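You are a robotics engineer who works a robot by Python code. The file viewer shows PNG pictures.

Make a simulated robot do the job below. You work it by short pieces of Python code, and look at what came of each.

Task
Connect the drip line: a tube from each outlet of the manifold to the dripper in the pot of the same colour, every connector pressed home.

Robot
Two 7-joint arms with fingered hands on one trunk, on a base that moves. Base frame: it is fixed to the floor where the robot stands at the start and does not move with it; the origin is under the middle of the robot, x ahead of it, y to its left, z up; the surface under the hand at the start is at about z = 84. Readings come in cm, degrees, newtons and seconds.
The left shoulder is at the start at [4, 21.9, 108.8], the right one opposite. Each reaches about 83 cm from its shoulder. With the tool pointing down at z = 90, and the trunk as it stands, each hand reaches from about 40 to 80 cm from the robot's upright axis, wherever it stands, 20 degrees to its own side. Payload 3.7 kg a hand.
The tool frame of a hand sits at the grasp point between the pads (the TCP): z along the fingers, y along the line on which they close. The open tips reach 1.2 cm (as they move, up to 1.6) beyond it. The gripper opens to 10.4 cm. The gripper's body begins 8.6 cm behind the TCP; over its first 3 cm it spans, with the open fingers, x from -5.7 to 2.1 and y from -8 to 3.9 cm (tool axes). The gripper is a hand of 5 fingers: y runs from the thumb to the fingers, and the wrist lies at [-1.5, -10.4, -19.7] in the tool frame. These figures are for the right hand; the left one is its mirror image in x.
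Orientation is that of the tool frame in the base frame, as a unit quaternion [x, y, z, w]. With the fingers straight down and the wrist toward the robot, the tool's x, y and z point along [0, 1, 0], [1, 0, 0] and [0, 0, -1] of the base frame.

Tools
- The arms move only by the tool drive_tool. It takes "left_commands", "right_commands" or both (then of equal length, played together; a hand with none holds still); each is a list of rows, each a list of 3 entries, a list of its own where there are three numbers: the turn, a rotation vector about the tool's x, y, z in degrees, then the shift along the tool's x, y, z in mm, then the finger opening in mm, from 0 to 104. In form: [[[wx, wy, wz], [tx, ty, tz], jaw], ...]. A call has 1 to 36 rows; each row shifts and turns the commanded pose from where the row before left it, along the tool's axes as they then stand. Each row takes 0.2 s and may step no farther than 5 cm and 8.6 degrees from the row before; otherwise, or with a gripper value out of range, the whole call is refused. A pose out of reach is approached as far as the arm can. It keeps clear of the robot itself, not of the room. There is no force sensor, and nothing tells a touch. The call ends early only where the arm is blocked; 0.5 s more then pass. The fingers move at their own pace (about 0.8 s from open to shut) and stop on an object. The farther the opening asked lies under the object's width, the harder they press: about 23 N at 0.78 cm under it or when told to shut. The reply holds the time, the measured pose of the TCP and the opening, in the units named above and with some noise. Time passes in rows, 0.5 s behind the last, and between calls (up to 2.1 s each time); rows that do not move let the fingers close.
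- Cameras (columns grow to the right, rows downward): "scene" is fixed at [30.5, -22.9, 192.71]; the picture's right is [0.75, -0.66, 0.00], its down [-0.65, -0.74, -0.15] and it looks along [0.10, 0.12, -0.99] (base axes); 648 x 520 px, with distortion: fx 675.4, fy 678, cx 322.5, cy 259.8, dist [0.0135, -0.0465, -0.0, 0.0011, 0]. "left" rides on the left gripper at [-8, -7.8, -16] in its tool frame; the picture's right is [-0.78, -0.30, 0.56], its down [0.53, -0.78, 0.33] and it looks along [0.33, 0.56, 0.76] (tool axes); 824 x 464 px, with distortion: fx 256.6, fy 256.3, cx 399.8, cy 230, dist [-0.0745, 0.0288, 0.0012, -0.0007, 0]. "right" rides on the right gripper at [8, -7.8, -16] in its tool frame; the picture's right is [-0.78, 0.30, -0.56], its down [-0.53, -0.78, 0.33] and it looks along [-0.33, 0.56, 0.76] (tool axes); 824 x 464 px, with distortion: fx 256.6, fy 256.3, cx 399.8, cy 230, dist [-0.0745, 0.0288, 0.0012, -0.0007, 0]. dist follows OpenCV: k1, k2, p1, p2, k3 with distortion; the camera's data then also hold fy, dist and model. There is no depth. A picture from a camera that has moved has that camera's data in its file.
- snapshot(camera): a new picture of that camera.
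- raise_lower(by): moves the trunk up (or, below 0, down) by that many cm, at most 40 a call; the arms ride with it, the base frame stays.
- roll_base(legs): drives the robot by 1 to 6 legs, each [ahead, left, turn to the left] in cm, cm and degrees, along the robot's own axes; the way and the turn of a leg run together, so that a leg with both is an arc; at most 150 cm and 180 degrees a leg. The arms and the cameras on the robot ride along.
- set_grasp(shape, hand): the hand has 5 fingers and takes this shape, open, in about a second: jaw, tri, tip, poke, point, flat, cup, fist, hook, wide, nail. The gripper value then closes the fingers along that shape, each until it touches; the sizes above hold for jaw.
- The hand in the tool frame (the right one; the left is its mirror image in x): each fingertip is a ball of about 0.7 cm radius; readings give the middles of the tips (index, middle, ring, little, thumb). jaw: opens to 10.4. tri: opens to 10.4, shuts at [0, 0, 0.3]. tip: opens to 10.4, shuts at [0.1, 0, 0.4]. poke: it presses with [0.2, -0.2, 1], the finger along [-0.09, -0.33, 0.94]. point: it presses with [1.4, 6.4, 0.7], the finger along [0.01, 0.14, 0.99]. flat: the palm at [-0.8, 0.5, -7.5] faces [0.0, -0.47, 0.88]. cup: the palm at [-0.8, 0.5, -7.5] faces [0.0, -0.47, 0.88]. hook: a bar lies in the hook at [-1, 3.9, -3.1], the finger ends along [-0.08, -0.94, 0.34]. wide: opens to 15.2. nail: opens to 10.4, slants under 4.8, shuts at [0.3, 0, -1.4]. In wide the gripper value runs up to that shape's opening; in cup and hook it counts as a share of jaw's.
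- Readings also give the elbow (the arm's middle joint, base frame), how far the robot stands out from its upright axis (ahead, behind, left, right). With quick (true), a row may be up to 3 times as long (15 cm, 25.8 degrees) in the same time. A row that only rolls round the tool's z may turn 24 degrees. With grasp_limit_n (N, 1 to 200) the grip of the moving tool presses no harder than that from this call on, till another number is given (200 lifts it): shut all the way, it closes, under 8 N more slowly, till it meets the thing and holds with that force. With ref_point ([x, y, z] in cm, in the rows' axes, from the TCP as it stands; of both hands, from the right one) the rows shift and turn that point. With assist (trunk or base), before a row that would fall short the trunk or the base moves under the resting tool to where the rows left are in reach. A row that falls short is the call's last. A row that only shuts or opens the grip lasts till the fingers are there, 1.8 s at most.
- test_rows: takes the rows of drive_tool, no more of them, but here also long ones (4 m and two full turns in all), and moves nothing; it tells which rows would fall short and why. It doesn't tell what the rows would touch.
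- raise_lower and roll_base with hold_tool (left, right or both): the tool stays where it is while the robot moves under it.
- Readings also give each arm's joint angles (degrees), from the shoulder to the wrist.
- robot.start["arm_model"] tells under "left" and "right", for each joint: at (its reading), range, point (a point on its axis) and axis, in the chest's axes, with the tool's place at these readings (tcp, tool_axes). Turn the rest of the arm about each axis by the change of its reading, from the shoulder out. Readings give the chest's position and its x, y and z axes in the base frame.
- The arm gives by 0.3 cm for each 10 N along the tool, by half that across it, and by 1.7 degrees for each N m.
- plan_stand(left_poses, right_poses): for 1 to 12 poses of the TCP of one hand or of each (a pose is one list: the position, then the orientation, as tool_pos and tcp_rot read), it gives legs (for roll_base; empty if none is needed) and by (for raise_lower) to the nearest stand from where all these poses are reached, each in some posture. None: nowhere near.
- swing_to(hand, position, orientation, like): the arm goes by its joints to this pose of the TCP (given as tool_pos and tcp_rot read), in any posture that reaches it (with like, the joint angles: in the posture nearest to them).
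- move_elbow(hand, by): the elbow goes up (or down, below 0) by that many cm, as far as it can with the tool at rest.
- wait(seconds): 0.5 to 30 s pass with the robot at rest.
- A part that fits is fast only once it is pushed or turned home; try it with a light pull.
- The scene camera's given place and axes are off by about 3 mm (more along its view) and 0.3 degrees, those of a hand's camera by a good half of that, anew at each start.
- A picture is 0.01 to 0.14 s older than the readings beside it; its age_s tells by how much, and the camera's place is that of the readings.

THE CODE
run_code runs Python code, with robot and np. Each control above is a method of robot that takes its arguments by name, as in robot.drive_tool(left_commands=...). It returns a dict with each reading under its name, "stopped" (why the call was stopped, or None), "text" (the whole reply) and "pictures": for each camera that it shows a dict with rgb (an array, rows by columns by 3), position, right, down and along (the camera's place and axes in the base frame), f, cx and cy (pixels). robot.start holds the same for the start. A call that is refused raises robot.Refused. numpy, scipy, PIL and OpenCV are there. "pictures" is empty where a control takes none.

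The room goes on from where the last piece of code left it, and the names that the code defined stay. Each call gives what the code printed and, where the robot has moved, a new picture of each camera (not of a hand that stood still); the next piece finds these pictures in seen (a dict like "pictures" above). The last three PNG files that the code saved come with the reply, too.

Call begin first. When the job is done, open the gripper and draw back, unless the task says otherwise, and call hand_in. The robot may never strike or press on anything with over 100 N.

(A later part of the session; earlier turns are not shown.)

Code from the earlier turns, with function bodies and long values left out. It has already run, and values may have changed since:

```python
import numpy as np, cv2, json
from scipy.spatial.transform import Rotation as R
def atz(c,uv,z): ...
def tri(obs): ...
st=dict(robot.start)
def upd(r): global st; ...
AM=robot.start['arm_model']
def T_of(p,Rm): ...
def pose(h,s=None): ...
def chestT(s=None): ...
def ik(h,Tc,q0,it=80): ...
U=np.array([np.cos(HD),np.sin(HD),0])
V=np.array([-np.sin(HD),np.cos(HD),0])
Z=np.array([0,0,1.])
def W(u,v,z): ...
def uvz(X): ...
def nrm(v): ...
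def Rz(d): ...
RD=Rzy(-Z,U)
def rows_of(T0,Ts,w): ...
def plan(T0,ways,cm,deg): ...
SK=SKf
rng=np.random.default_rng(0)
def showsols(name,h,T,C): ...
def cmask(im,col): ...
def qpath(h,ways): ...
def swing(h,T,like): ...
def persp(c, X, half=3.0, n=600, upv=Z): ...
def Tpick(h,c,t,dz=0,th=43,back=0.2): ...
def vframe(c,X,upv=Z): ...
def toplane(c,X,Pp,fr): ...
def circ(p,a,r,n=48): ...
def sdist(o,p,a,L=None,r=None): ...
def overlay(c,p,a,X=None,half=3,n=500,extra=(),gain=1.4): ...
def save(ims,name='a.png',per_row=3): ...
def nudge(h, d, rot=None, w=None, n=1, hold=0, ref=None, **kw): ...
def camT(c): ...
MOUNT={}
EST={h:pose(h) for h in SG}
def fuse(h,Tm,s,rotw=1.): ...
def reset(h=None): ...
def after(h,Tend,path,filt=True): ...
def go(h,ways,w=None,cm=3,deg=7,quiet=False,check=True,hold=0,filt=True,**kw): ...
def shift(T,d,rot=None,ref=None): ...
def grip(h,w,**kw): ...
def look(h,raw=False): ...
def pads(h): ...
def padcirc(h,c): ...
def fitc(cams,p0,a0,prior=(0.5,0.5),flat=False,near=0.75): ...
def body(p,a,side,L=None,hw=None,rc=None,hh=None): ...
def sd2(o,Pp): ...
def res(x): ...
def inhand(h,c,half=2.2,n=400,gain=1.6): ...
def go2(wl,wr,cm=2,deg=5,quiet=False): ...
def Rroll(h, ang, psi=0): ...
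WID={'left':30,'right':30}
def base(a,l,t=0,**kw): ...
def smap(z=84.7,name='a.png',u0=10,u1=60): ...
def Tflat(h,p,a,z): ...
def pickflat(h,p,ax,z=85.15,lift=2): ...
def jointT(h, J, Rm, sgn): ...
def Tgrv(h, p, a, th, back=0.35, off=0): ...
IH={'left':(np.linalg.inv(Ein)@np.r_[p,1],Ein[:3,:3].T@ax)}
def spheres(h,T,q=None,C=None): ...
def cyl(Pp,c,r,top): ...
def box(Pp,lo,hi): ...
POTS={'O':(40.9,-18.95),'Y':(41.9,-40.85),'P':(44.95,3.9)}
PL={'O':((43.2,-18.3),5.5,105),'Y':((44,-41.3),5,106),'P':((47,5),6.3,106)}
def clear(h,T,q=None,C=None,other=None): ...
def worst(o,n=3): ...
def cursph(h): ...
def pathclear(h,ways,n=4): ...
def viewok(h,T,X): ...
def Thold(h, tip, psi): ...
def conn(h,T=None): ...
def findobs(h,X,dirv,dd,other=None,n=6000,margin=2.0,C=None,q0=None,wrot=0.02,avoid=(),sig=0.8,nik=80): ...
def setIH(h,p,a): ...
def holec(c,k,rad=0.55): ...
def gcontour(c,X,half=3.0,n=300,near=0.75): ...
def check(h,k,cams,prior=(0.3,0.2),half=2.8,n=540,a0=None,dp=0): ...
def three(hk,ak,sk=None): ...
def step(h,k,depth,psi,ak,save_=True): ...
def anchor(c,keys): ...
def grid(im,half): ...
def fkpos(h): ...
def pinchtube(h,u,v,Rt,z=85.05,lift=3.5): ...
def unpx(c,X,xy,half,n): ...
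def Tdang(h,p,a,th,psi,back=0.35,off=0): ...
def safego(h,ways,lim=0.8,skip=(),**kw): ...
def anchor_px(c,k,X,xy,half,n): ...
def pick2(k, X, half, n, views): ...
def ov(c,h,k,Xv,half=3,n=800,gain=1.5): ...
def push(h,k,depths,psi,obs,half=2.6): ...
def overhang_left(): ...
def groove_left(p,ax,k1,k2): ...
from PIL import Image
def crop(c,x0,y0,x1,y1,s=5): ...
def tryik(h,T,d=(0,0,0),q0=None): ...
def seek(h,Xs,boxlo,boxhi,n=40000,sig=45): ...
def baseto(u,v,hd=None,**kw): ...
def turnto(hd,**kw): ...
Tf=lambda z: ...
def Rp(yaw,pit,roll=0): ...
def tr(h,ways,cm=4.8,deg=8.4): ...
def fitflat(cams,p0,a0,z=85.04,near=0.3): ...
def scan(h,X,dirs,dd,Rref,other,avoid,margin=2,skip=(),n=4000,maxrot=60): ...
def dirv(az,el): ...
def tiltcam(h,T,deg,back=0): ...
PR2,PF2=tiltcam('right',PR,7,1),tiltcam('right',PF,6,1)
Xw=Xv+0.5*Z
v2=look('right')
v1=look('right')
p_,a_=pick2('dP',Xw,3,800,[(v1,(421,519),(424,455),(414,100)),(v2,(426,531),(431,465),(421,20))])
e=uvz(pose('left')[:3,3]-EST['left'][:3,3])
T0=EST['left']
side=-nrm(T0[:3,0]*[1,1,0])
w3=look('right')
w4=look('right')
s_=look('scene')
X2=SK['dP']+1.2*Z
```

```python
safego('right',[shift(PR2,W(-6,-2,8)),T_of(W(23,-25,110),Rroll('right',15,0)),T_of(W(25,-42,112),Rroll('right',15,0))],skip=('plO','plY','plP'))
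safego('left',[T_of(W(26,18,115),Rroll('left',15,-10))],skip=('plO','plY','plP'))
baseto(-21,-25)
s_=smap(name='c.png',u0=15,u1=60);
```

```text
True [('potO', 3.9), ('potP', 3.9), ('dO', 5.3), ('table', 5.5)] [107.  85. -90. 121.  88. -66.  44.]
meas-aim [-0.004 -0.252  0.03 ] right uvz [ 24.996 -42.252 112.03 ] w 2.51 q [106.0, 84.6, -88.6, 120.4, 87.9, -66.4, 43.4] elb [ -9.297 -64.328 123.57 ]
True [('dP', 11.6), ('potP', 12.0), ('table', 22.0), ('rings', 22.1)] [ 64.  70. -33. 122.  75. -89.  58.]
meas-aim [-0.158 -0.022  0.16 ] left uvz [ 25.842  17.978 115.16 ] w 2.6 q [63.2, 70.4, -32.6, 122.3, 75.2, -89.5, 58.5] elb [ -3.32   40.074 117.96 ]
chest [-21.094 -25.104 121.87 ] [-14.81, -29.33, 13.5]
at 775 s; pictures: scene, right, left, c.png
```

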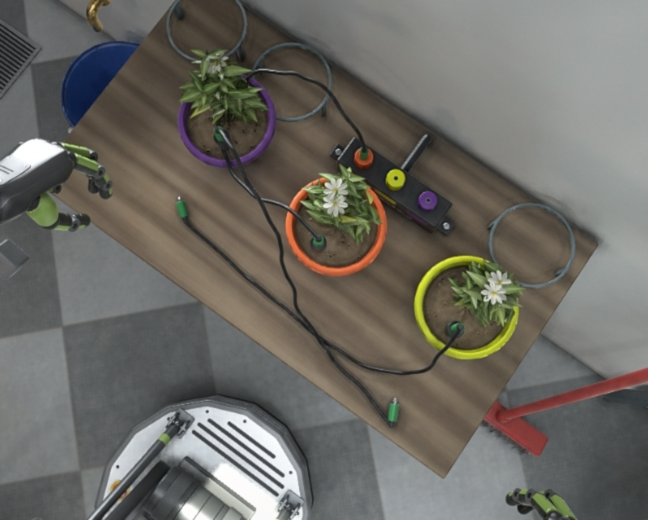

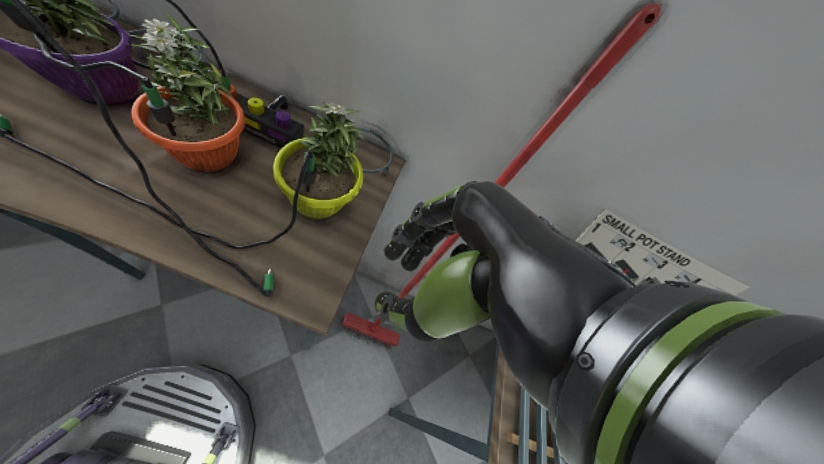

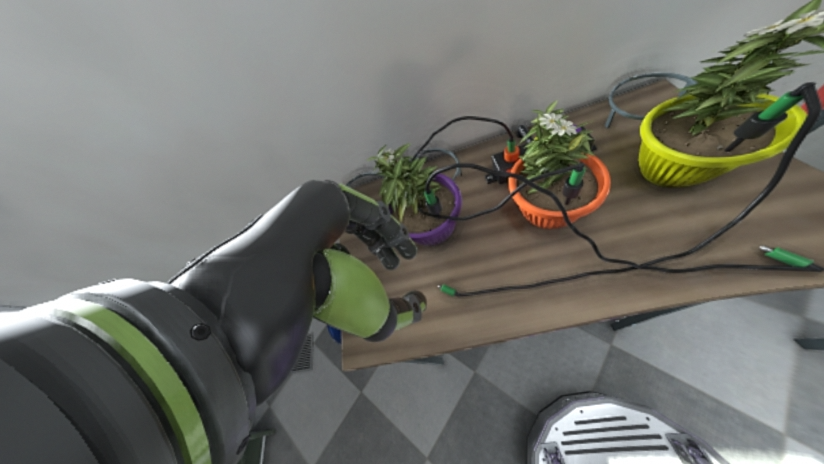

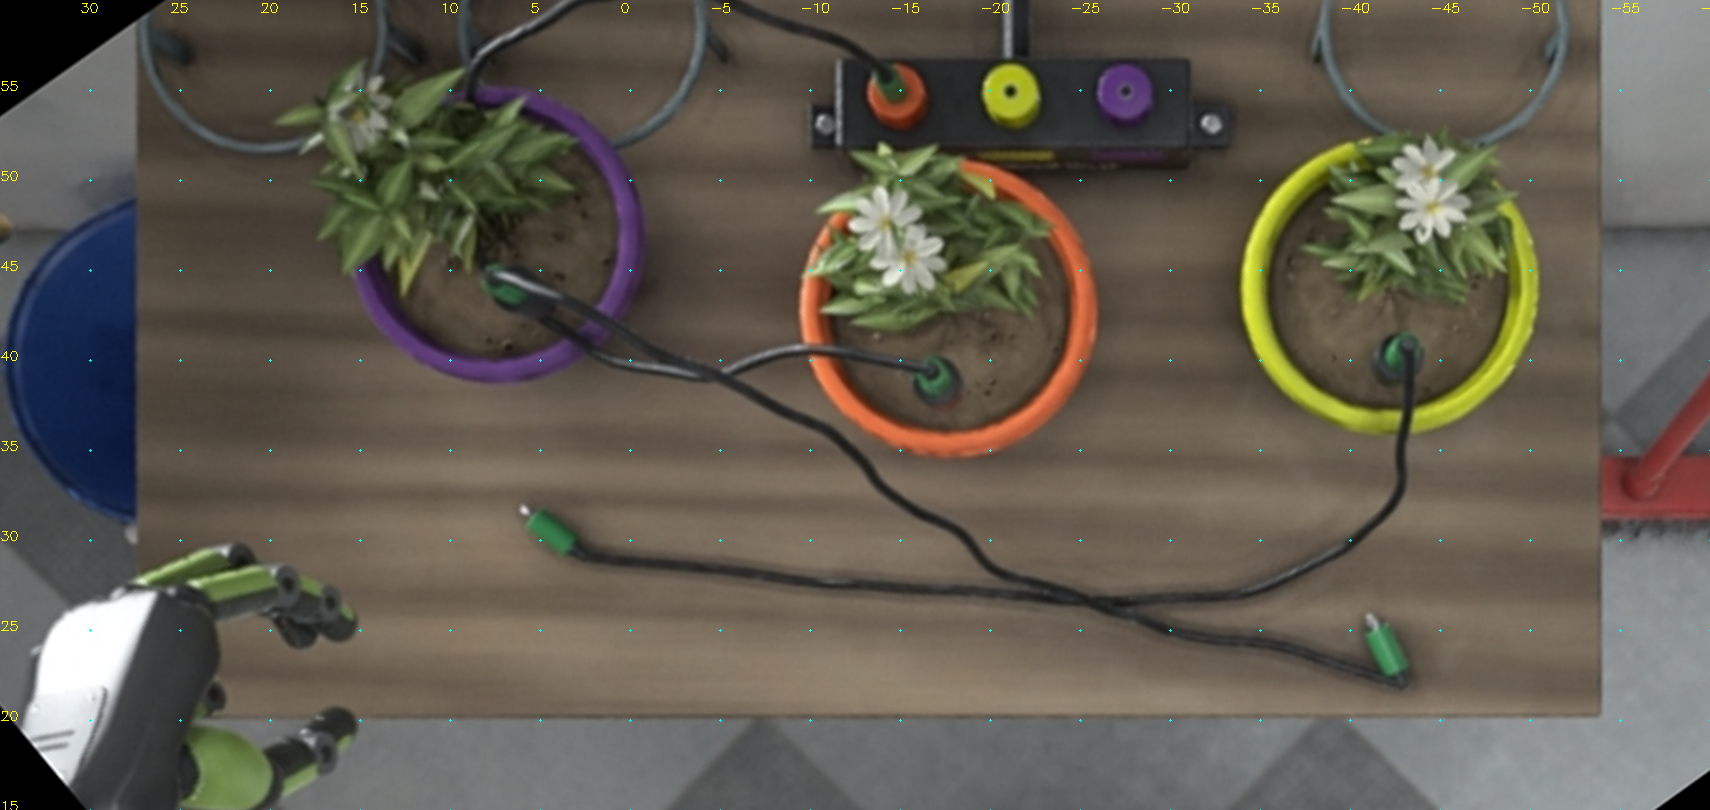

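```python
p,ax,q=fitflat([s_],W(23.8,-42,85.04),nrm(0.88*U+0.47*V));print(uvz(p),uvz(ax),q)
safego('right',[Tflat('right',p,ax,100),Tflat('right',p,ax,90)],w=21);k1=look('right')
p,ax,q=fitflat([k1],p,ax);print(uvz(p),uvz(ax),q)
go('right',Tflat('right',p,ax,86.8),cm=1.5,quiet=True);k2=look('right')
p,ax,q=fitflat([k2],p,ax);print(uvz(p),uvz(ax),q)
pickflat('right',p,ax,z=85.15,lift=1.2)
if st['right_width']>0.4:
    T0=EST['right']
    go('right',[shift(T0,W(-6,0,0)),shift(T0,W(-6,0,-1.5))],cm=1)
    grip('right',30,grasp_limit_n=200);upd(robot.wait(seconds=1))
    go('right',shift(EST['right'],W(-1,-2,6)),cm=1.5)
    k1=look('right');s_=smap(name='c.png',u0=5,u1=50)
```

```text
[ 23.92  -41.969  85.037] [0.881 0.472 0.   ] [0.025]
True [('table', 4.5), ('potY', 7.4), ('dY', 9.7), ('plY', 11.6)] [  84.   29. -106.  108.   57. -103.  143.]
meas-aim [-0.023  0.106  0.02 ] right uvz [ 23.896 -41.863  90.02 ] w 2.18 q [92.3, 26.8, -115.8, 108.5, 63.0, -97.0, 147.6] elb [ 12.018 -59.535 122.21 ]
[ 24.014 -42.064  85.036] [0.893 0.45  0.   ] [0.015]
[ 23.859 -42.016  85.037] [0.887 0.461 0.   ] [0.016]
meas-aim [-0.023  0.075  0.43 ] right uvz [ 23.836 -41.941  85.58 ] w 2.07 q [86.6, 25.8, -117.4, 104.3, 58.3, -94.0, 149.2] elb [ 12.031 -59.014 118.96 ]
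right width 0.9 tips [0.86, 0.85, 0.36] [-0.05, -1.48, 0.44]
meas-aim [-0.019 -0.121  0.09 ] right uvz [ 23.84  -42.137  86.44 ] w 0.82 q [87.9, 25.8, -117.8, 105.2, 59.4, -94.4, 149.4] elb [ 11.85  -59.207 119.81 ]
[[0.93, 0.9, 0.35], [-0.84, 1.0, 0.34], [-2.52, -0.5, -6.54], [-3.7, -0.54, -7.04], [-0.13, -1.41, 0.33]]
meas-aim [ 0.091 -0.029 -0.044] right uvz [ 17.936 -42.088  84.84 ] w 0.8 q [84.7, 26.7, -120.0, 115.2, 56.5, -98.1, 159.8] elb [ 11.856 -59.609 118.2  ]
right width 3.17 tips [0.78, 2.2, 0.41] [0.01, -2.27, 0.36]
meas-aim [-0.112  0.042  0.078] right uvz [ 16.758 -44.025  90.95 ] w 3.22 q [91.2, 33.2, -116.4, 124.5, 61.2, -102.8, 157.9] elb [ 10.403 -62.468 121.95 ]
at 792 s; pictures: scene, right, a.png, c.png
```

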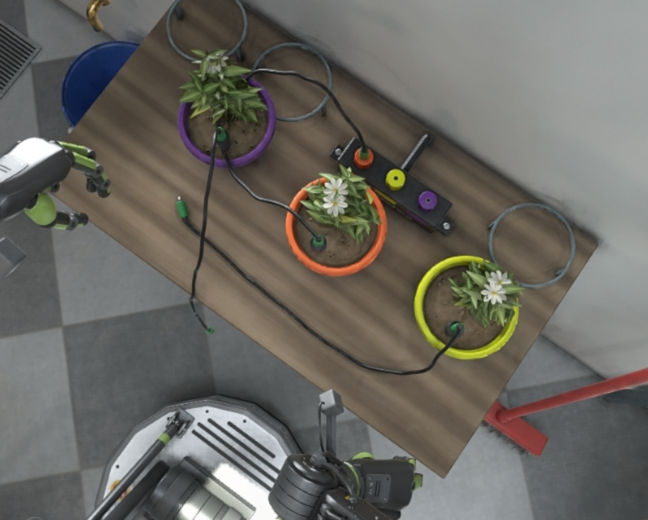

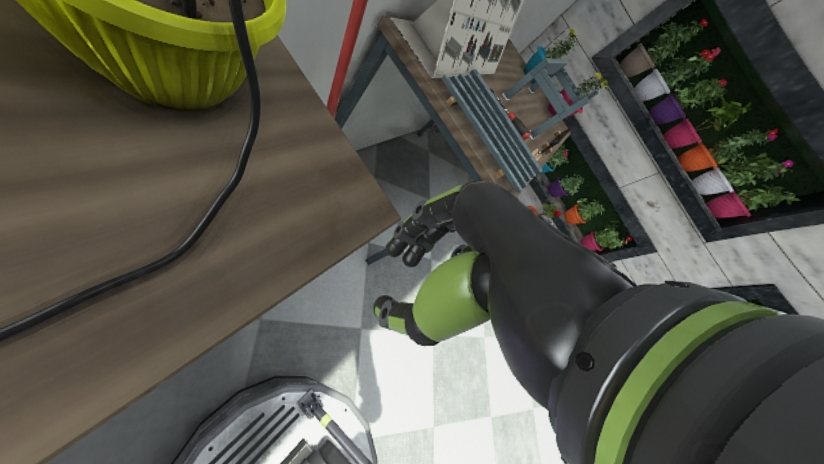

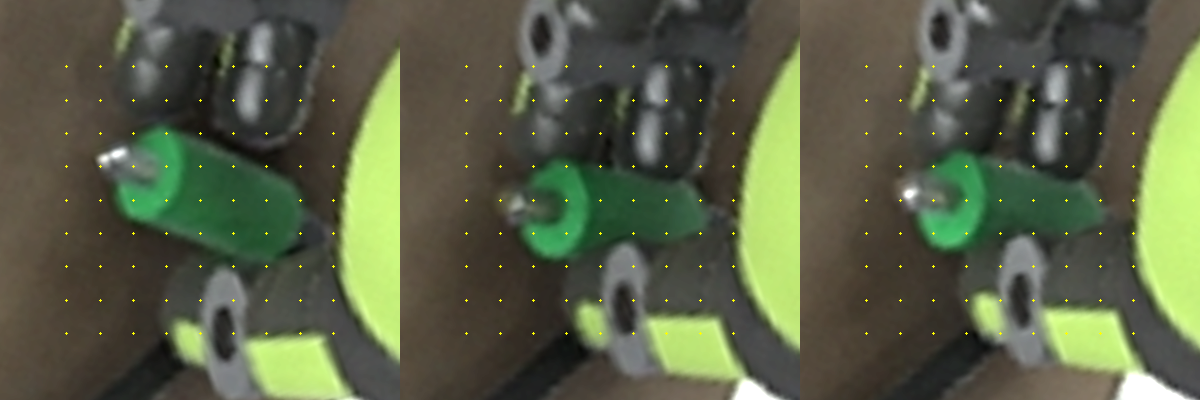

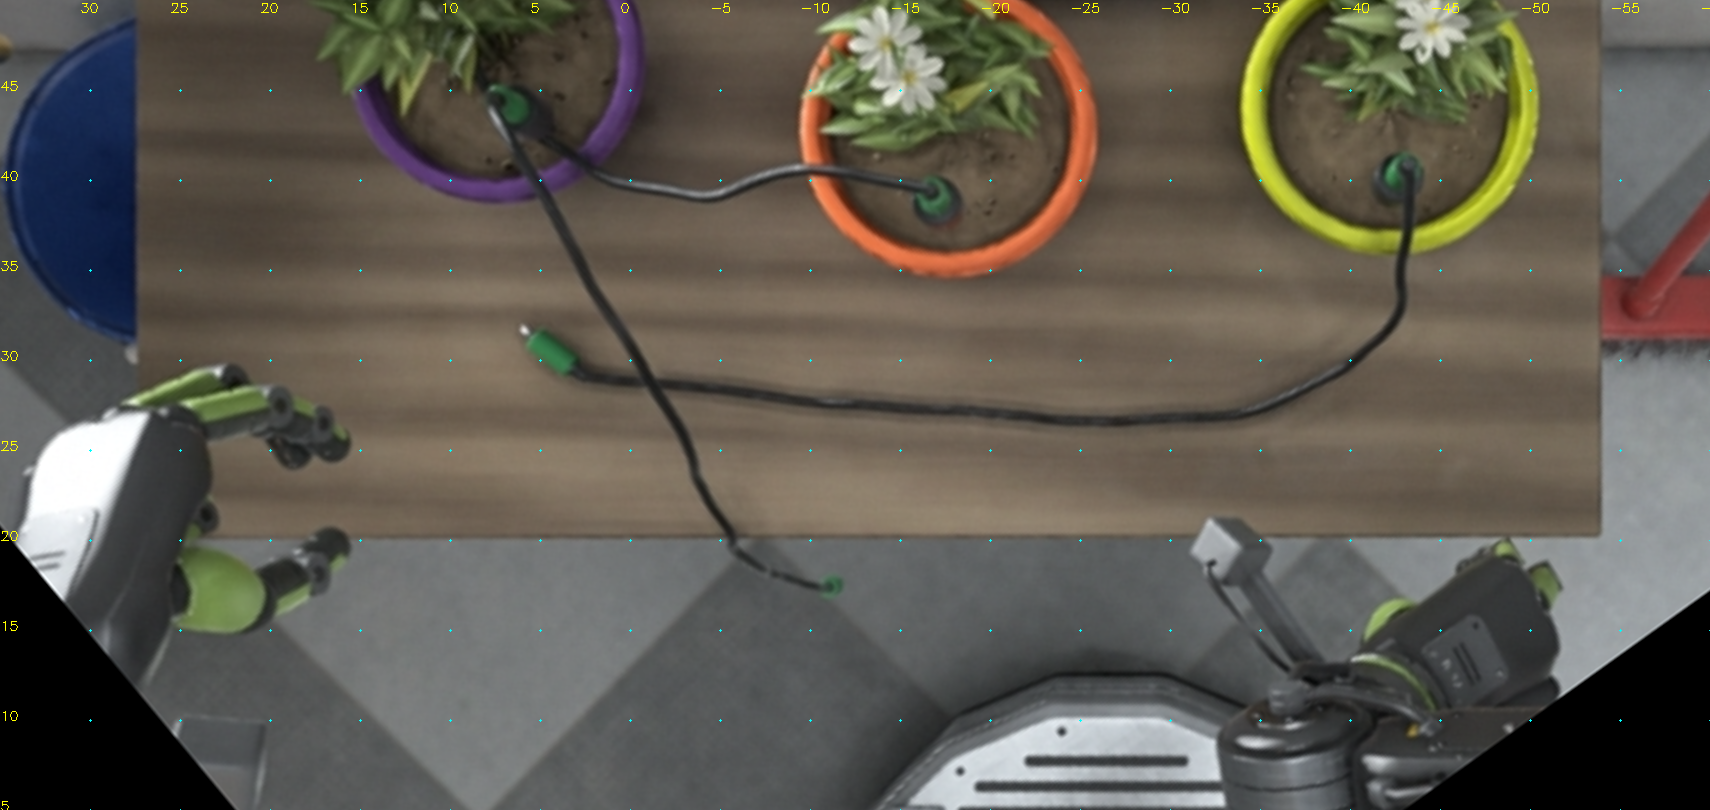

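```python
safego('right',[T_of(W(22,-52,105),Rz(-25)@RD),T_of(W(26,-56,112),Rroll('right',10,0))])
cl=look('left')
Image.fromarray(cl['rgb']).save('a.png')
print([uvz(atz(s_,(210,331),z)).round(1) for z in (50,55,60,65)])
C0=chestT()
th_=np.radians(10);IH['left']=(np.array([0.06,0.15,0.6]),nrm(np.array([np.sin(th_),-0.03,np.cos(th_)])))
pR=W(15.8,-6.5,57)
for du,dv in ((6,-6),(9,-6),(9,-10),(12,-8)):
    print('base',-21+du,-25+dv)
    for psi in (15,35):
        C=shift(C0,W(du,dv,0))
        T=Thold('left',SK['mP']+0.5*Z,psi);ok,m,q_=tryik('left',T,(du,dv,0));print('  mP',psi,ok,m,q_,worst(clear('left',T,q_,C),4))
        T=Tdang('left',pR,-Z,10,psi=psi-15);ok,m,q_=tryik('left',T,(du,dv,0));print('  R3',psi-15,ok,m,q_,worst(clear('left',T,q_,C),2))
```

```text
True [('table', 7.0), ('potY', 13.9), ('plY', 15.6), ('dY', 15.7)] [ 123.   76. -110.  114.   85.  -63.   44.]
meas-aim [ 0.081 -0.137 -0.24 ] right uvz [ 26.081 -56.137 111.76 ] w 3.22 q [121.4, 75.8, -108.5, 113.6, 85.4, -63.4, 43.6] elb [ -8.953 -77.282 126.63 ]
[array([15.2, -5.5, 50. ]), array([15.5, -6.3, 55. ]), array([15.8, -7.2, 60. ]), array([16.1, -8. , 65. ])]
base -15 -31
  mP 15 True 33.0 [ 68.  10. -58.  52.  51. -57.  23.] [('plO', -1.4), ('mP', 2.1), ('mani', 3.9), ('potO', 3.9)]
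  R3 0 True 62.0 [ -1.  43. -56.  82. -24. -22.  92.] [('table', 9.5), ('potO', 19.1)]
  mP 35 True 29.0 [ 71.   6. -54.  37.  70. -57. -13.] [('plO', -0.9), ('mP', 2.1), ('mani', 3.9), ('potO', 3.9)]
  R3 20 True 67.0 [  6.  46. -63.  77.   2.  -7.  58.] [('table', 7.3), ('potO', 18.7)]
base -12 -31
  mP 15 True 38.0 [ 65.  15. -59.  65.  48. -61.  30.] [('plO', -1.4), ('mP', 2.1), ('mani', 3.9), ('potO', 3.9)]
  R3 0 True 59.0 [ -4.  45. -57.  85. -32. -24. 101.] [('table', 9.5), ('potO', 19.1)]
  mP 35 True 36.0 [ 67.  13. -56.  54.  67. -59.  -3.] [('plO', -0.9), ('mP', 2.1), ('mani', 3.9), ('potO', 3.9)]
  R3 20 True 63.0 [  0.  47. -59.  81. -12.  -7.  69.] [('table', 7.3), ('potO', 18.7)]
base -12 -35
  mP 15 True 43.0 [ 63.  20. -57.  68.  50. -61.  27.] [('plO', -1.4), ('mP', 2.1), ('mani', 3.9), ('potO', 3.9)]
  R3 0 True 61.0 [ -5.  49. -56.  82. -37. -19. 108.] [('table', 9.5), ('potO', 19.1)]
  mP 35 True 41.0 [ 66.  18. -55.  56.  69. -60.  -6.] [('plO', -0.9), ('mP', 2.1), ('mani', 3.9), ('potO', 3.9)]
  R3 20 True 66.0 [ -0.  50. -58.  77. -13.  -1.  71.] [('table', 7.3), ('potO', 18.7)]
base -9 -33
  mP 15 True 44.0 [ 61.  21. -58.  77.  47. -63.  34.] [('plO', -1.4), ('mP', 2.1), ('mani', 3.9), ('potO', 3.9)]
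  R3 0 True 57.0 [ -6.  49. -61.  86. -43. -25. 115.] [('table', 9.5), ('potO', 19.1)]
  mP 35 True 43.0 [ 63.  20. -56.  67.  66. -61.   3.] [('plO', -0.9), ('mP', 2.1), ('mani', 3.9), ('potO', 3.9)]
  R3 20 True 59.0 [ -7.  50. -54.  82. -31.  -5.  85.] [('table', 7.3), ('potO', 18.7)]
at 795 s; pictures: scene, right, a.png
```

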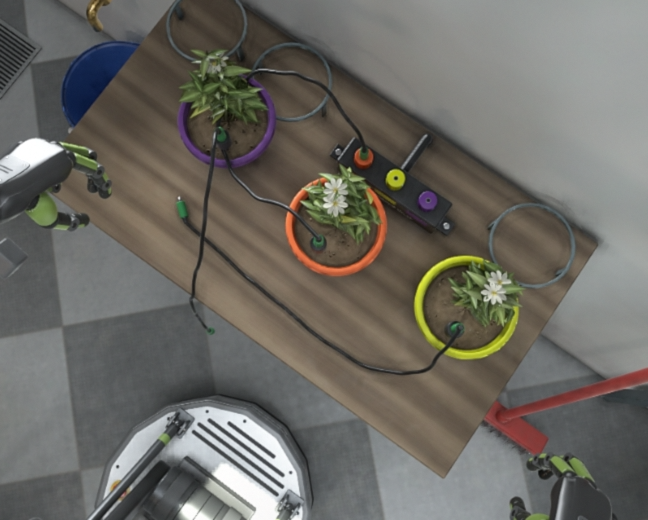

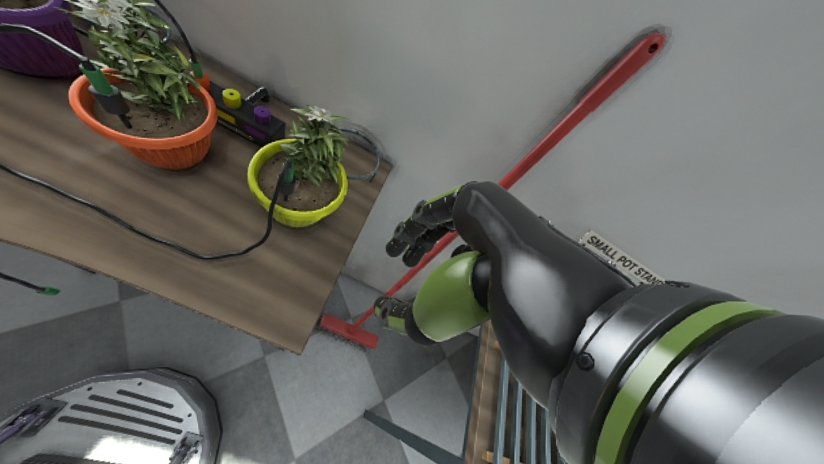

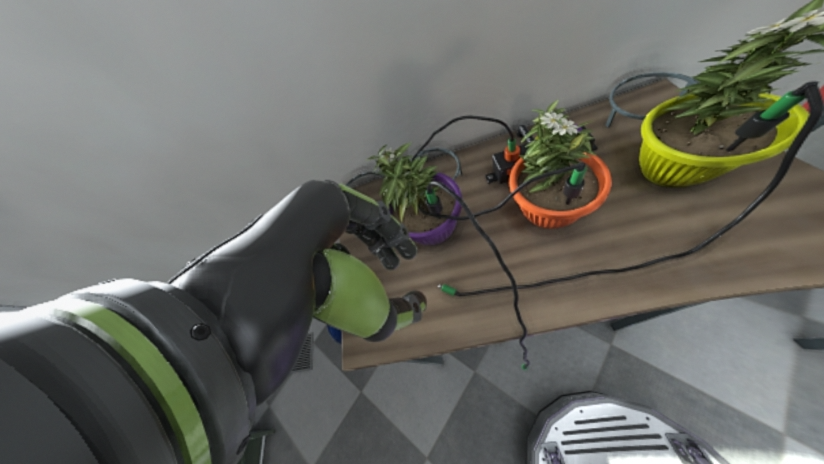

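```python
cr=look('right')
pR,e=tri([(s_,(210.5,331)),(cl,(526,366)),(cr,(48,291))]);print(uvz(pR),e)
safego('left',[T_of(W(17,16,112),Rroll('left',10,0))])
baseto(-15,-30)
C0=chestT()
TmP=Thold('left',SK['mP']+0.8*Z,25);oth=spheres('left',TmP,tryik('left',TmP)[2],C0)
Xv=SK['mP']+0.5*Z
av=[(38,-41.3,101.5,2.5),(34,-41,95,2)]+[t+(2,) for t in [(50,-28.5,95),(45,-29.5,92),(40,-29.5,89)]]
OM={}
for az,el,dd in ((-10,28,19),(-30,35,18),(-60,40,17),(-85,30,16),(-100,30,16)):
    print(az,end=' ');OM[az]=findobs('right',Xv,dirv(az,el),dd,other=oth,avoid=av,n=12000,margin=1.5,sig=1.0)
```

```text
[15.77  -7.01  57.477] [0.18435965383820768, 0.16708604444346256, 0.12224213961938045]
True [('plP', 17.7), ('dP', 22.4), ('potP', 23.1), ('plO', 25.7)] [ 50. 106. -39. 118. 101. -57.  22.]
meas-aim [-0.161  0.02   0.2  ] left uvz [ 16.839  16.02  112.2  ] w 2.6 q [51.1, 105.4, -39.6, 118.1, 100.7, -58.3, 22.3] elb [-22.104  27.879 127.84 ]
chest [-14.845 -30.103 121.94 ] [-7.76, -32.65, 14.0]
-10 none 0
-30 obs tcp [ 56.1 -31.4 106.6] cam [ 36.9 -34.5 105.5] z [ 0.86 -0.02 -0.5 ] y [0.24 0.9  0.37] px [169. 225.] [('arm', 1.5), ('plY', 2.2), ('dY', 6.2)] [  89.   24. -104.   78.   -6.  -22.   50.]
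-60 none 0
-85 none 1
-100 none 0
at 799 s; pictures: scene, right, left
```

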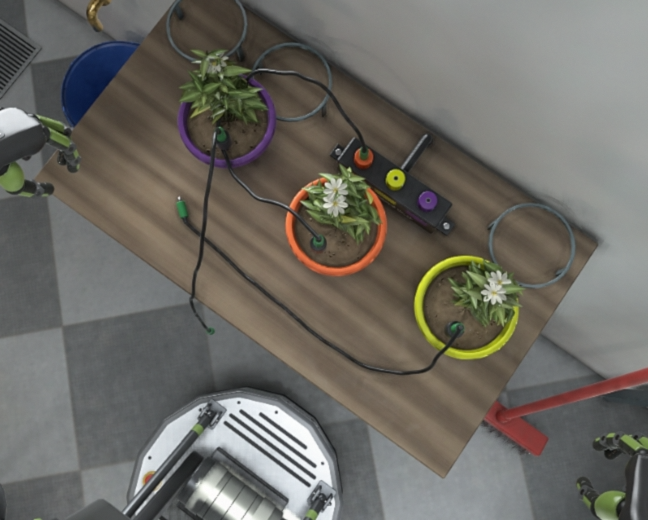

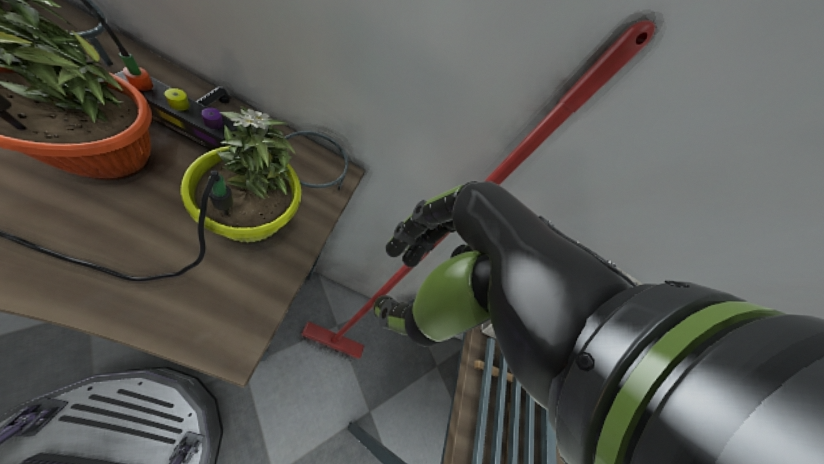

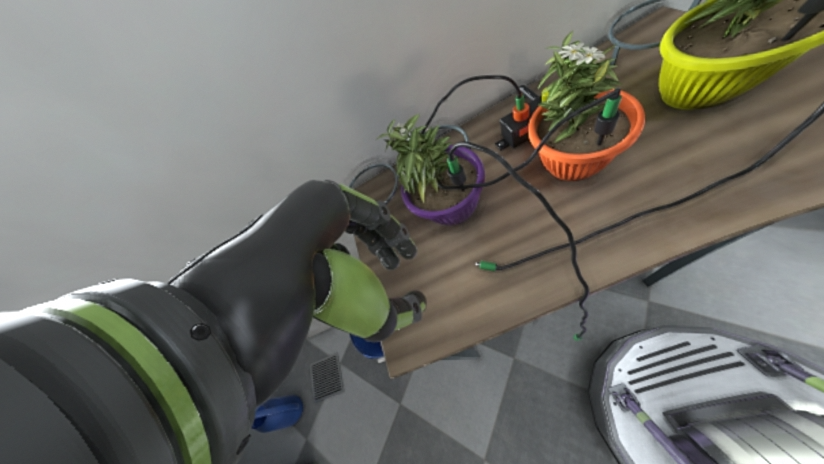

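```python
print(PL,POTS)
def obs2(h,X,azr,elr,ddr,other,avoid,margin=1.5,n=15000,skip=(),top=3,Rref=None,los=True):
    C=chestT();q0=np.array(st[h+'_joint angles']);rg=np.array(AM[h]['range']);cand=[];Mi=np.linalg.inv(MOUNT[h])
    for i in range(n):
        az,el,dd=rng.uniform(*azr),rng.uniform(*elr),rng.uniform(*ddr);dv=dirv(az,el);cp=X+dd*dv
        if los:
            L=uvz(X+np.linspace(2,dd,10)[:,None]*dv)
            if min(min(cyl(L,*PL[k]).min()+1.0,cyl(L,POTS[k],7.3,94.8).min()-0.5) for k in POTS)<0: continue
        u,v=(rng.uniform(110,335),rng.uniform(80,390)) if rng.random()<0.6 else (rng.uniform(330,620),rng.uniform(75,140))
        if h=='left': u=799.6-u
        d=nrm(np.array([(u-399.8)/246,(v-230)/246,1]))
        Ra=R.align_vectors([-dv],[d])[0].as_matrix();Rc=R.from_rotvec(dv*rng.uniform(0,2*np.pi)).as_matrix()@Ra
        T=T_of(cp,Rc)@Mi
        if (T[:3,:3]@[0,0.47,0.88])[2]>0.5: continue
        o={k:v_ for k,v_ in clear(h,T,None,None,other).items() if k not in skip};m=min(o.values())
        if m<margin: continue
        Pp,r=spheres(h,T)
        if any((np.linalg.norm(Pp-np.array(a[:3]),axis=1)-r).min()<a[3] for a in avoid): continue
        rot=0 if Rref is None else np.degrees(R.from_matrix(Rref.T@T[:3,:3]).magnitude())
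        cand.append((dd/4+el/12-min(m,4)+rot/40,T,az,el,dd,(u,v)))
    cand.sort(key=lambda x:x[0]);out=[]
    for s,T,az,el,dd,uv in cand[:150]:
        q,ok=ik(h,np.linalg.inv(C)@T,q0)
        if not ok or min((q-rg[:,0]).min(),(rg[:,1]-q).min())<6 or q[5]>-10: continue
        o={k:v_ for k,v_ in clear(h,T,q,C,other).items() if k not in skip}
        if min(o.values())<margin: continue
        print('az %.0f el %.0f d %.0f'%(az,el,dd),'tcp',uvz(T[:3,3]).round(1),'cam',uvz((T@MOUNT[h])[:3,3]).round(1),'z',uvz(T[:3,2]).round(2),'y',uvz(T[:3,1]).round(2),np.round(uv),worst(o),q.round(0));out.append(T)
        if len(out)>=top: break
    print(len(cand),'cands');return out
OMf=obs2('right',Xv,(-30,0),(20,38),(16,26),oth,av)
OMs=obs2('right',Xv,(-115,-65),(20,45),(14,26),oth,av)
```

```text
{'O': ((43.2, -18.3), 5.5, 105), 'Y': ((44, -41.3), 5, 106), 'P': ((47, 5), 6.3, 106)} {'O': (40.9, -18.95), 'Y': (41.9, -40.85), 'P': (44.95, 3.9)}
az -23 el 38 d 24 tcp [ 55.1 -36.8 109. ] cam [ 35.9 -35.  106.2] z [ 0.87 -0.28 -0.41] y [0.43 0.84 0.33] [132. 123.] [('plY', 2.0), ('arm', 2.4), ('dY', 6.8)] [  98.   24. -115.   88.   -3.  -45.   54.]
az -19 el 37 d 25 tcp [ 52.7 -38.2 110.2] cam [ 33.8 -34.2 107. ] z [ 0.84 -0.36 -0.4 ] y [0.51 0.77 0.39] [113. 118.] [('arm', 1.9), ('plY', 2.8), ('dY', 8.6)] [ 102.   25. -118.   95.   -1.  -57.   59.]
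5 cands
41 cands
at 799 s; pictures: none, as the robot has not moved
```

```python
OMf=obs2('right',Xv,(-15,3),(15,30),(24,34),oth,av+[(30,-40,88,1)],margin=2)
OMs=obs2('right',Xv,(-105,-75),(15,35),(22,38),oth,av,margin=2)
```

```text
az -1 el 15 d 33 tcp [ 39.3 -32.3 105.8] cam [ 21.  -28.1 100.5] z [ 0.77 -0.62 -0.13] y [ 0.62  0.78 -0.06] [307. 148.] [('arm', 2.8), ('plO', 3.4), ('plY', 3.5)] [ 109.   -2. -132.  108.   23.  -92.   48.]
az 1 el 17 d 33 tcp [ 40.2 -32.5 104.3] cam [ 21.7 -26.9 101.3] z [ 0.94  0.07 -0.33] y [0.32 0.14 0.94] [256. 342.] [('arm', 2.8), ('plY', 2.8), ('potY', 6.8)] [  76.   24. -115.  108.  -43.  -91.  108.]
az -6 el 17 d 33 tcp [ 38.1 -36.9 110.7] cam [ 22.1 -31.1 101.2] z [ 0.85 -0.52 -0.07] y [0.49 0.75 0.45] [150. 112.] [('arm', 2.7), ('plY', 3.7), ('plO', 10.5)] [ 105.   11. -133.  119.   -7. -108.   65.]
176 cands
941 cands
at 799 s; pictures: none, as the robot has not moved
```

```python
_ch=chestT
for du,dv in ((5,-3),(9,-3)):
    Cx=shift(_ch(),W(du,dv,0));chestT=lambda:Cx
    C0=_ch();oth=spheres('left',TmP,tryik('left',TmP,(du,dv,0))[2],Cx)
    print('base',du,dv)
    try:
        a_=obs2('right',Xv,(-100,-72),(15,38),(20,36),oth,av,margin=2,Rref=Rroll('right',70,20),n=8000)
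        b_=obs2('right',Xv,(-12,3),(15,30),(24,34),oth,av+[(30,-40,88,1)],margin=2,n=8000,Rref=Rp(0,70),top=2)
    finally: chestT=_ch
    OM[(du,dv)]=(a_,b_)
```

```text
base 5 -3
az -72 el 22 d 28 tcp [ 57.8 -39.2  95.4] cam [ 45.1 -52.3 102.1] z [ 0.3   0.51 -0.8 ] y [0.04 0.84 0.55] [322. 195.] [('rings', 4.0), ('plY', 4.1), ('wall', 4.1)] [  72.    8.  -61.   12.  136.  -69. -111.]
az -76 el 36 d 29 tcp [ 57.2 -42.6  94.2] cam [ 47.2 -50.4 109. ] z [ 0.02  0.73 -0.68] y [0.96 0.17 0.21] [248. 273.] [('rings', 3.2), ('wall', 3.4), ('plY', 3.5)] [ 63.  29. -69.  54. 123. -30. -13.]
az -85 el 37 d 32 tcp [ 55.2 -42.8  94.9] cam [ 50.8 -53.1 110.9] z [-0.27  0.77 -0.58] y [ 0.95  0.32 -0.02] [297. 252.] [('rings', 3.5), ('wall', 3.7), ('potY', 3.8)] [ 71.  22. -81.  32. 143. -54. -18.]
463 cands
az -0 el 15 d 34 tcp [ 39.6 -30.  104.6] cam [ 20.7 -27.6 100.5] z [ 0.93  0.29 -0.23] y [0.21 0.09 0.97] [298. 387.] [('arm', 2.6), ('plY', 3.8), ('plO', 4.8)] [  69.   22. -114.  110.  -56.  -90.  111.]
az -11 el 16 d 34 tcp [ 38.6 -35.3 110.3] cam [ 21.4 -33.6 101.1] z [ 0.99  0.04 -0.11] y [0.07 0.56 0.83] [113. 333.] [('arm', 2.9), ('plY', 3.0), ('dY', 9.0)] [  84.   29. -123.  124.  -53.  -91.   81.]
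67 cands
base 9 -3
az -74 el 22 d 29 tcp [ 56.  -38.5  96.2] cam [ 45.7 -53.8 102.8] z [-0.04  0.97 -0.25] y [0.85 0.16 0.51] [328. 321.] [('rings', 2.5), ('potY', 2.7), ('plY', 2.7)] [ 43.  17. -34.  46. 140. -53. -50.]
az -79 el 29 d 34 tcp [ 57.1 -43.4  97.4] cam [ 47.6 -56.8 108.1] z [ 0.06  0.97 -0.23] y [ 0.99 -0.04  0.09] [317. 347.] [('rings', 3.9), ('wall', 4.1), ('plY', 4.9)] [ 43.  33. -46.  67. 133. -29.  -8.]
az -73 el 16 d 32 tcp [ 57.3 -43.5  97.3] cam [ 43.8 -57.3 100.5] z [ 0.37  0.65 -0.67] y [0.01 0.71 0.7 ] [295. 204.] [('plY', 4.3), ('wall', 5.3), ('rings', 5.7)] [  54.   27.  -45.   50.  134.  -61. -105.]
481 cands
az -2 el 18 d 33 tcp [ 41.  -31.5 101.3] cam [ 21.6 -28.9 101.8] z [ 0.81  0.01 -0.58] y [0.49 0.52 0.7 ] [308. 277.] [('plY', 2.5), ('arm', 3.0), ('plO', 4.5)] [  85.   19. -121.  125.  -20.  -91.   88.]
az -4 el 17 d 33 tcp [ 40.9 -31.2  99.4] cam [ 21.6 -29.6 101.5] z [ 0.77  0.09 -0.63] y [0.52 0.49 0.7 ] [333. 275.] [('plY', 2.1), ('potY', 2.9), ('arm', 4.2)] [  81.   23. -119.  124.  -23.  -84.   91.]
76 cands
at 799 s; pictures: none, as the robot has not moved
```

```python
safego('left',[T_of(W(14,18,100),Rroll('left',10,0))])
baseto(-6,-33)
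SV=OM[(9,-3)][0][1]
safego('right',[T_of(W(48,-58,112),Rroll('right',45,0)),shift(SV,W(-1,-5,4)),SV],w=10,skip=('plO','plP'))
v1=look('right')
save([overlay(v1,None,None,X=Xv,half=4,n=700,gain=1.7,extra=[circ(SK['mP'],Z,0.35),circ(SK['mP'],Z,1.4),circ(SK['mY'],Z,1.4)])])
```

```text
True [('table', 15.0), ('plP', 16.5), ('potP', 20.8), ('dP', 21.4)] [ 59. 121. -80. 119. 114. -32. -11.]
meas-aim [-0.13  0.25  0.1 ] left uvz [ 13.87  18.25 100.1 ] w 2.6 q [59.7, 121.6, -80.0, 119.2, 114.1, -32.5, -11.2] elb [-23.955  19.932 129.69 ]
chest [ -5.757 -33.238 121.97 ] [1.98, -33.82, 13.6]
True [('rings', 3.9), ('wall', 4.1), ('bench2', 4.1), ('plY', 4.9)] [ 51.  38. -65.  67. 162. -24. -25.]
meas-aim [0.211 0.066 0.325] right uvz [ 57.279 -43.365  97.74 ] w 0.9 q [45.0, 34.9, -50.6, 67.4, 139.2, -27.3, -10.8] elb [ 17.965 -71.993 103.89 ]
at 807 s; pictures: scene, right, left, a.png
```

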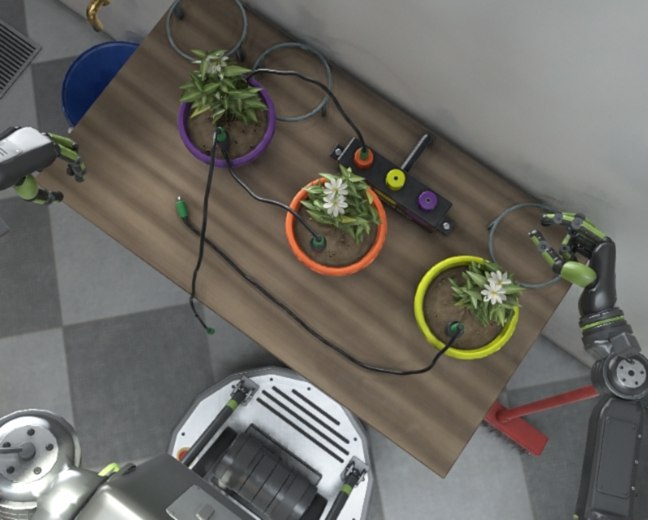

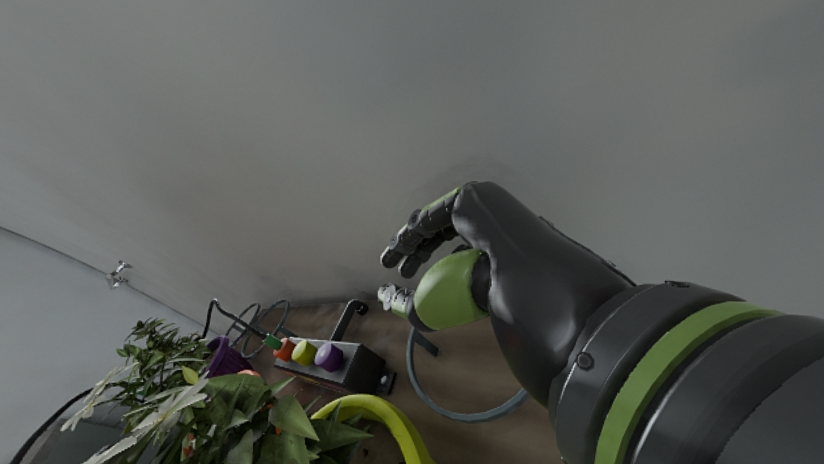

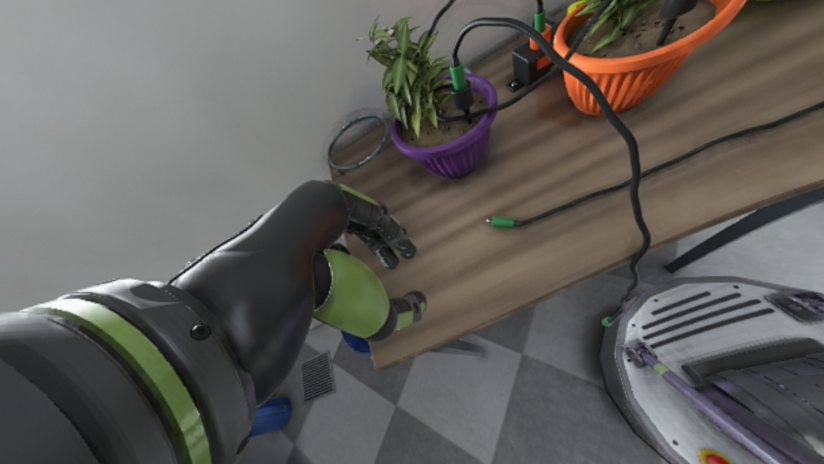

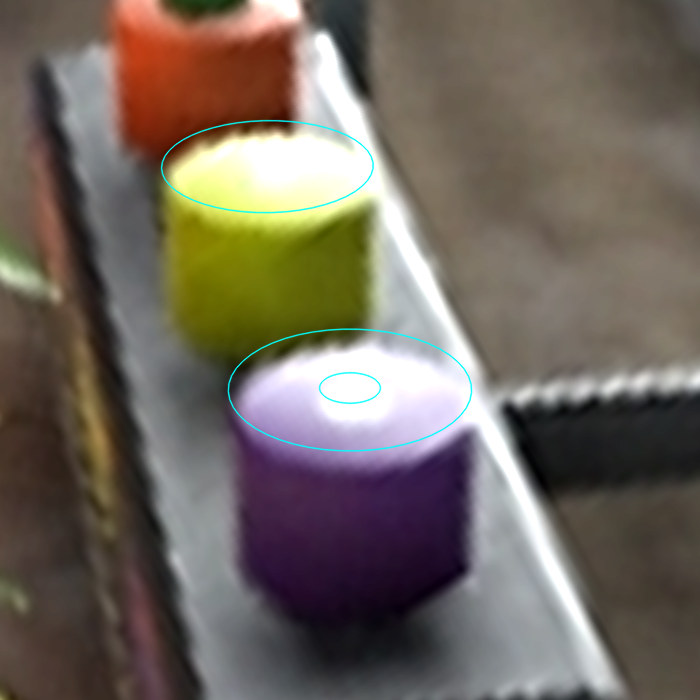

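```python
SV2=shift(SV,W(0,4.5,0));print(worst(clear('right',SV2,None,None,oth)))
safego('right',SV2,skip=('plO','plP'))
Tg=Tdang('left',pR,-Z,15,psi=0,off=6)
for nm,ways in {'a':[T_of(W(26,22,100),Rroll('left',15,-10)),T_of(W(14,20,85),Rroll('left',15,-20)),T_of(W(13,8,62),Rroll('left',15,-10)),Tg],
 'b':[T_of(W(14,20,85),Rroll('left',15,-20)),T_of(W(13,8,62),Rroll('left',15,-10)),Tg],
 'c':[T_of(W(14,12,85),Rroll('left',15,-20)),T_of(W(13,4,62),Rroll('left',15,-10)),Tg]}.items():
    print(nm,tr('left',ways),pathclear('left',ways))
```

```text
[('plY', 2.9), ('potY', 3.8), ('rings', 3.9)]
True [('plY', 2.9), ('potY', 3.8), ('rings', 3.9), ('wall', 4.0)] [ 46.  31. -54.  69. 137. -21.  -9.]
meas-aim [ 0.137 -0.064 -0.035] right uvz [ 57.205 -38.995  97.38 ] w 0.9 q [45.6, 31.2, -53.2, 68.9, 136.0, -22.0, -8.3] elb [ 18.847 -70.005 103.28 ]
a left hand would fall short: row 10, 11, 12, 13, 14, 15, 16 (row 10: joint 2, 3 at its end (1 is at the shoulder); short by 0.7 cm and 0.0 degrees; another posture of the arm reaches the last pose; with assist the robot looks for a place from which the rows are in reach) (False, [('table', 2.3), ('potP', 15.2), ('plP', 15.7), ('dP', 18.6)], array([  41.,   50., -142.,   82.,  120.,   50.,   -3.]))
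b left hand would fall short: row 7, 8, 9, 10, 11, 12, 13 (row 7: joint 2, 3 at its end (1 is at the shoulder); short by 0.8 cm and 0.0 degrees; another posture of the arm reaches the last pose; with assist the robot looks for a place from which the rows are in reach) (False, [('table', 2.3), ('potP', 15.2), ('plP', 16.6), ('dP', 18.7)], array([  41.,   50., -142.,   82.,  120.,   50.,   -3.]))
c every row is in reach (True, [('table', 2.3), ('potP', 14.9), ('plP', 16.3), ('dP', 18.3)], array([  17.,   59., -101.,   82.,  109.,   33.,  -14.]))
at 807 s; pictures: scene, right
```

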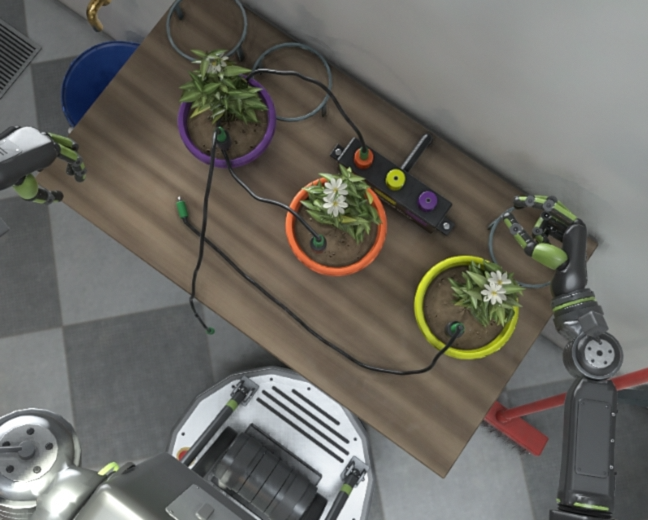

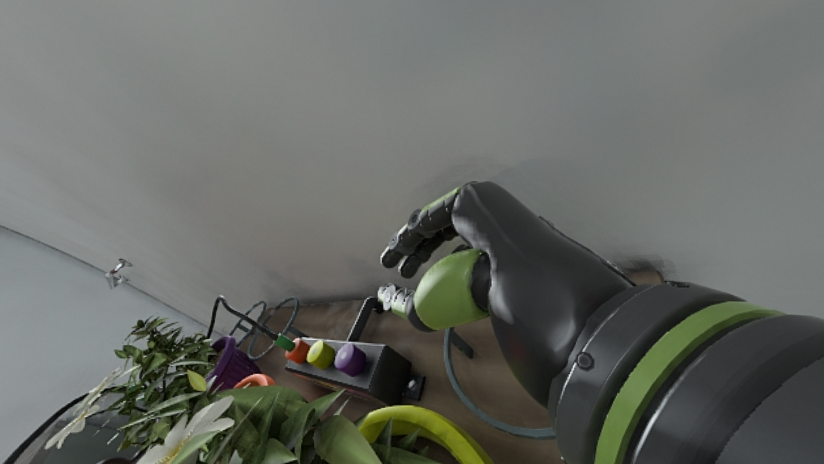

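```python
def trl(h,ways):
    rows=rows_of(EST[h],plan(EST[h],ways,12,25),WID[h])
    return len(rows),robot.test_rows(**{h+'_commands':rows})['text'].split('\n')[0]
Tg0=Tdang('left',pR,-Z,12,psi=-15)
H=lambda u,v,z,psi:Thold('left',W(u,v,z),psi)
down=[T_of(W(13,12,85),Rroll('left',12,-20)),T_of(W(13,3,62),Rroll('left',12,-15)),Tg0]
for nm,up in {'a':[H(12,-5,70,-15),H(13,0,86,-15),H(25,-6,94,-10),H(30,-22,100,0),H(41,-30,103,15),H(53,-27.6,95,25)],
 'b':[H(12,-5,70,-15),H(14,-2,86,-5),H(27,-10,90,0),H(33,-28,98,10),H(43,-30,101,20),H(53,-27.6,95,25)]}.items():
    print(nm,trl('left',down+up),pathclear('left',down+up))
    q=np.array(st['left_joint angles']);C=chestT();Tp_=EST['left']
    for Tw in down+up:
        for T in plan(Tp_,[Tw],2,6): q,ok=ik('left',np.linalg.inv(C)@T,q)
        Tp_=Tw;print('   ',uvz(Tw[:3,3]).round(0),ok,q.round(0))
```

```text
a (18, 'left hand would fall short: row 10, 11, 12, 13, 14, 15, 16, 17, 18 (row 10: joint 4 at its end (1 is at the shoulder); short by 5.7 cm and 0.0 degrees; another posture of the arm reaches the last pose; with assist the robot looks for a place from which the rows are in reach)') (False, [('plO', 1.4), ('table', 3.0), ('plY', 4.5), ('dO', 5.1)], array([ 169.,  146., -146.,  143.,   64.,  -73.,  -18.]))
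    [13. 12. 85.] True [  87.  132. -132.  127.   44.  -18.   43.]
    [13.  3. 62.] False [ 123.  146. -146.   98.   91.  -40.  -28.]
    [16. -7. 58.] False [ 120.  146. -146.  108.   91.  -42.  -22.]
    [12. -5. 73.] False [ 103.  146. -146.  130.   66.  -28.    4.]
    [13.  0. 89.] False [ 101.  146. -141.  143.   44.  -31.   27.]
    [25. -6. 97.] False [ 169.  146. -146.  143.   51. -109.   13.]
    [ 30. -22. 103.] False [ 169.  146. -146.  143.   76.  -86.   17.]
    [ 41. -30. 106.] False [ 169.  146. -146.  143.   82.  -74.    8.]
    [ 53. -27.  98.] False [ 169.  146. -146.  143.   64.  -73.  -18.]
b (16, 'left hand would fall short: row 10, 11, 12, 13, 14, 15, 16 (row 10: joint 4 at its end (1 is at the shoulder); short by 5.3 cm and 3.0 degrees; another posture of the arm reaches the last pose; with assist the robot looks for a place from which the rows are in reach)') (False, [('plO', 1.3), ('dO', 1.4), ('potO', 1.8), ('table', 3.0)], array([ 169.,  146., -146.,  132.,   85.,  -67.,  -30.]))
    [13. 12. 85.] True [  87.  132. -132.  127.   44.  -18.   43.]
    [13.  3. 62.] False [ 123.  146. -146.   98.   91.  -40.  -28.]
    [16. -7. 58.] False [ 120.  146. -146.  108.   91.  -42.  -22.]
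    [12. -5. 73.] False [ 103.  146. -146.  130.   66.  -28.    4.]
    [14. -2. 89.] False [ 108.  146. -142.  143.   54.  -38.   11.]
    [ 27. -10.  93.] False [ 146.  146. -146.  143.   62.  -68.   13.]
    [ 33. -28. 101.] False [ 169.  146. -146.  143.   76.  -85.   -2.]
    [ 43. -30. 104.] False [ 169.  146. -146.  143.   80.  -75.   -4.]
    [ 53. -27.  98.] False [ 169.  146. -146.  132.   85.  -67.  -30.]
at 807 s; pictures: scene
```

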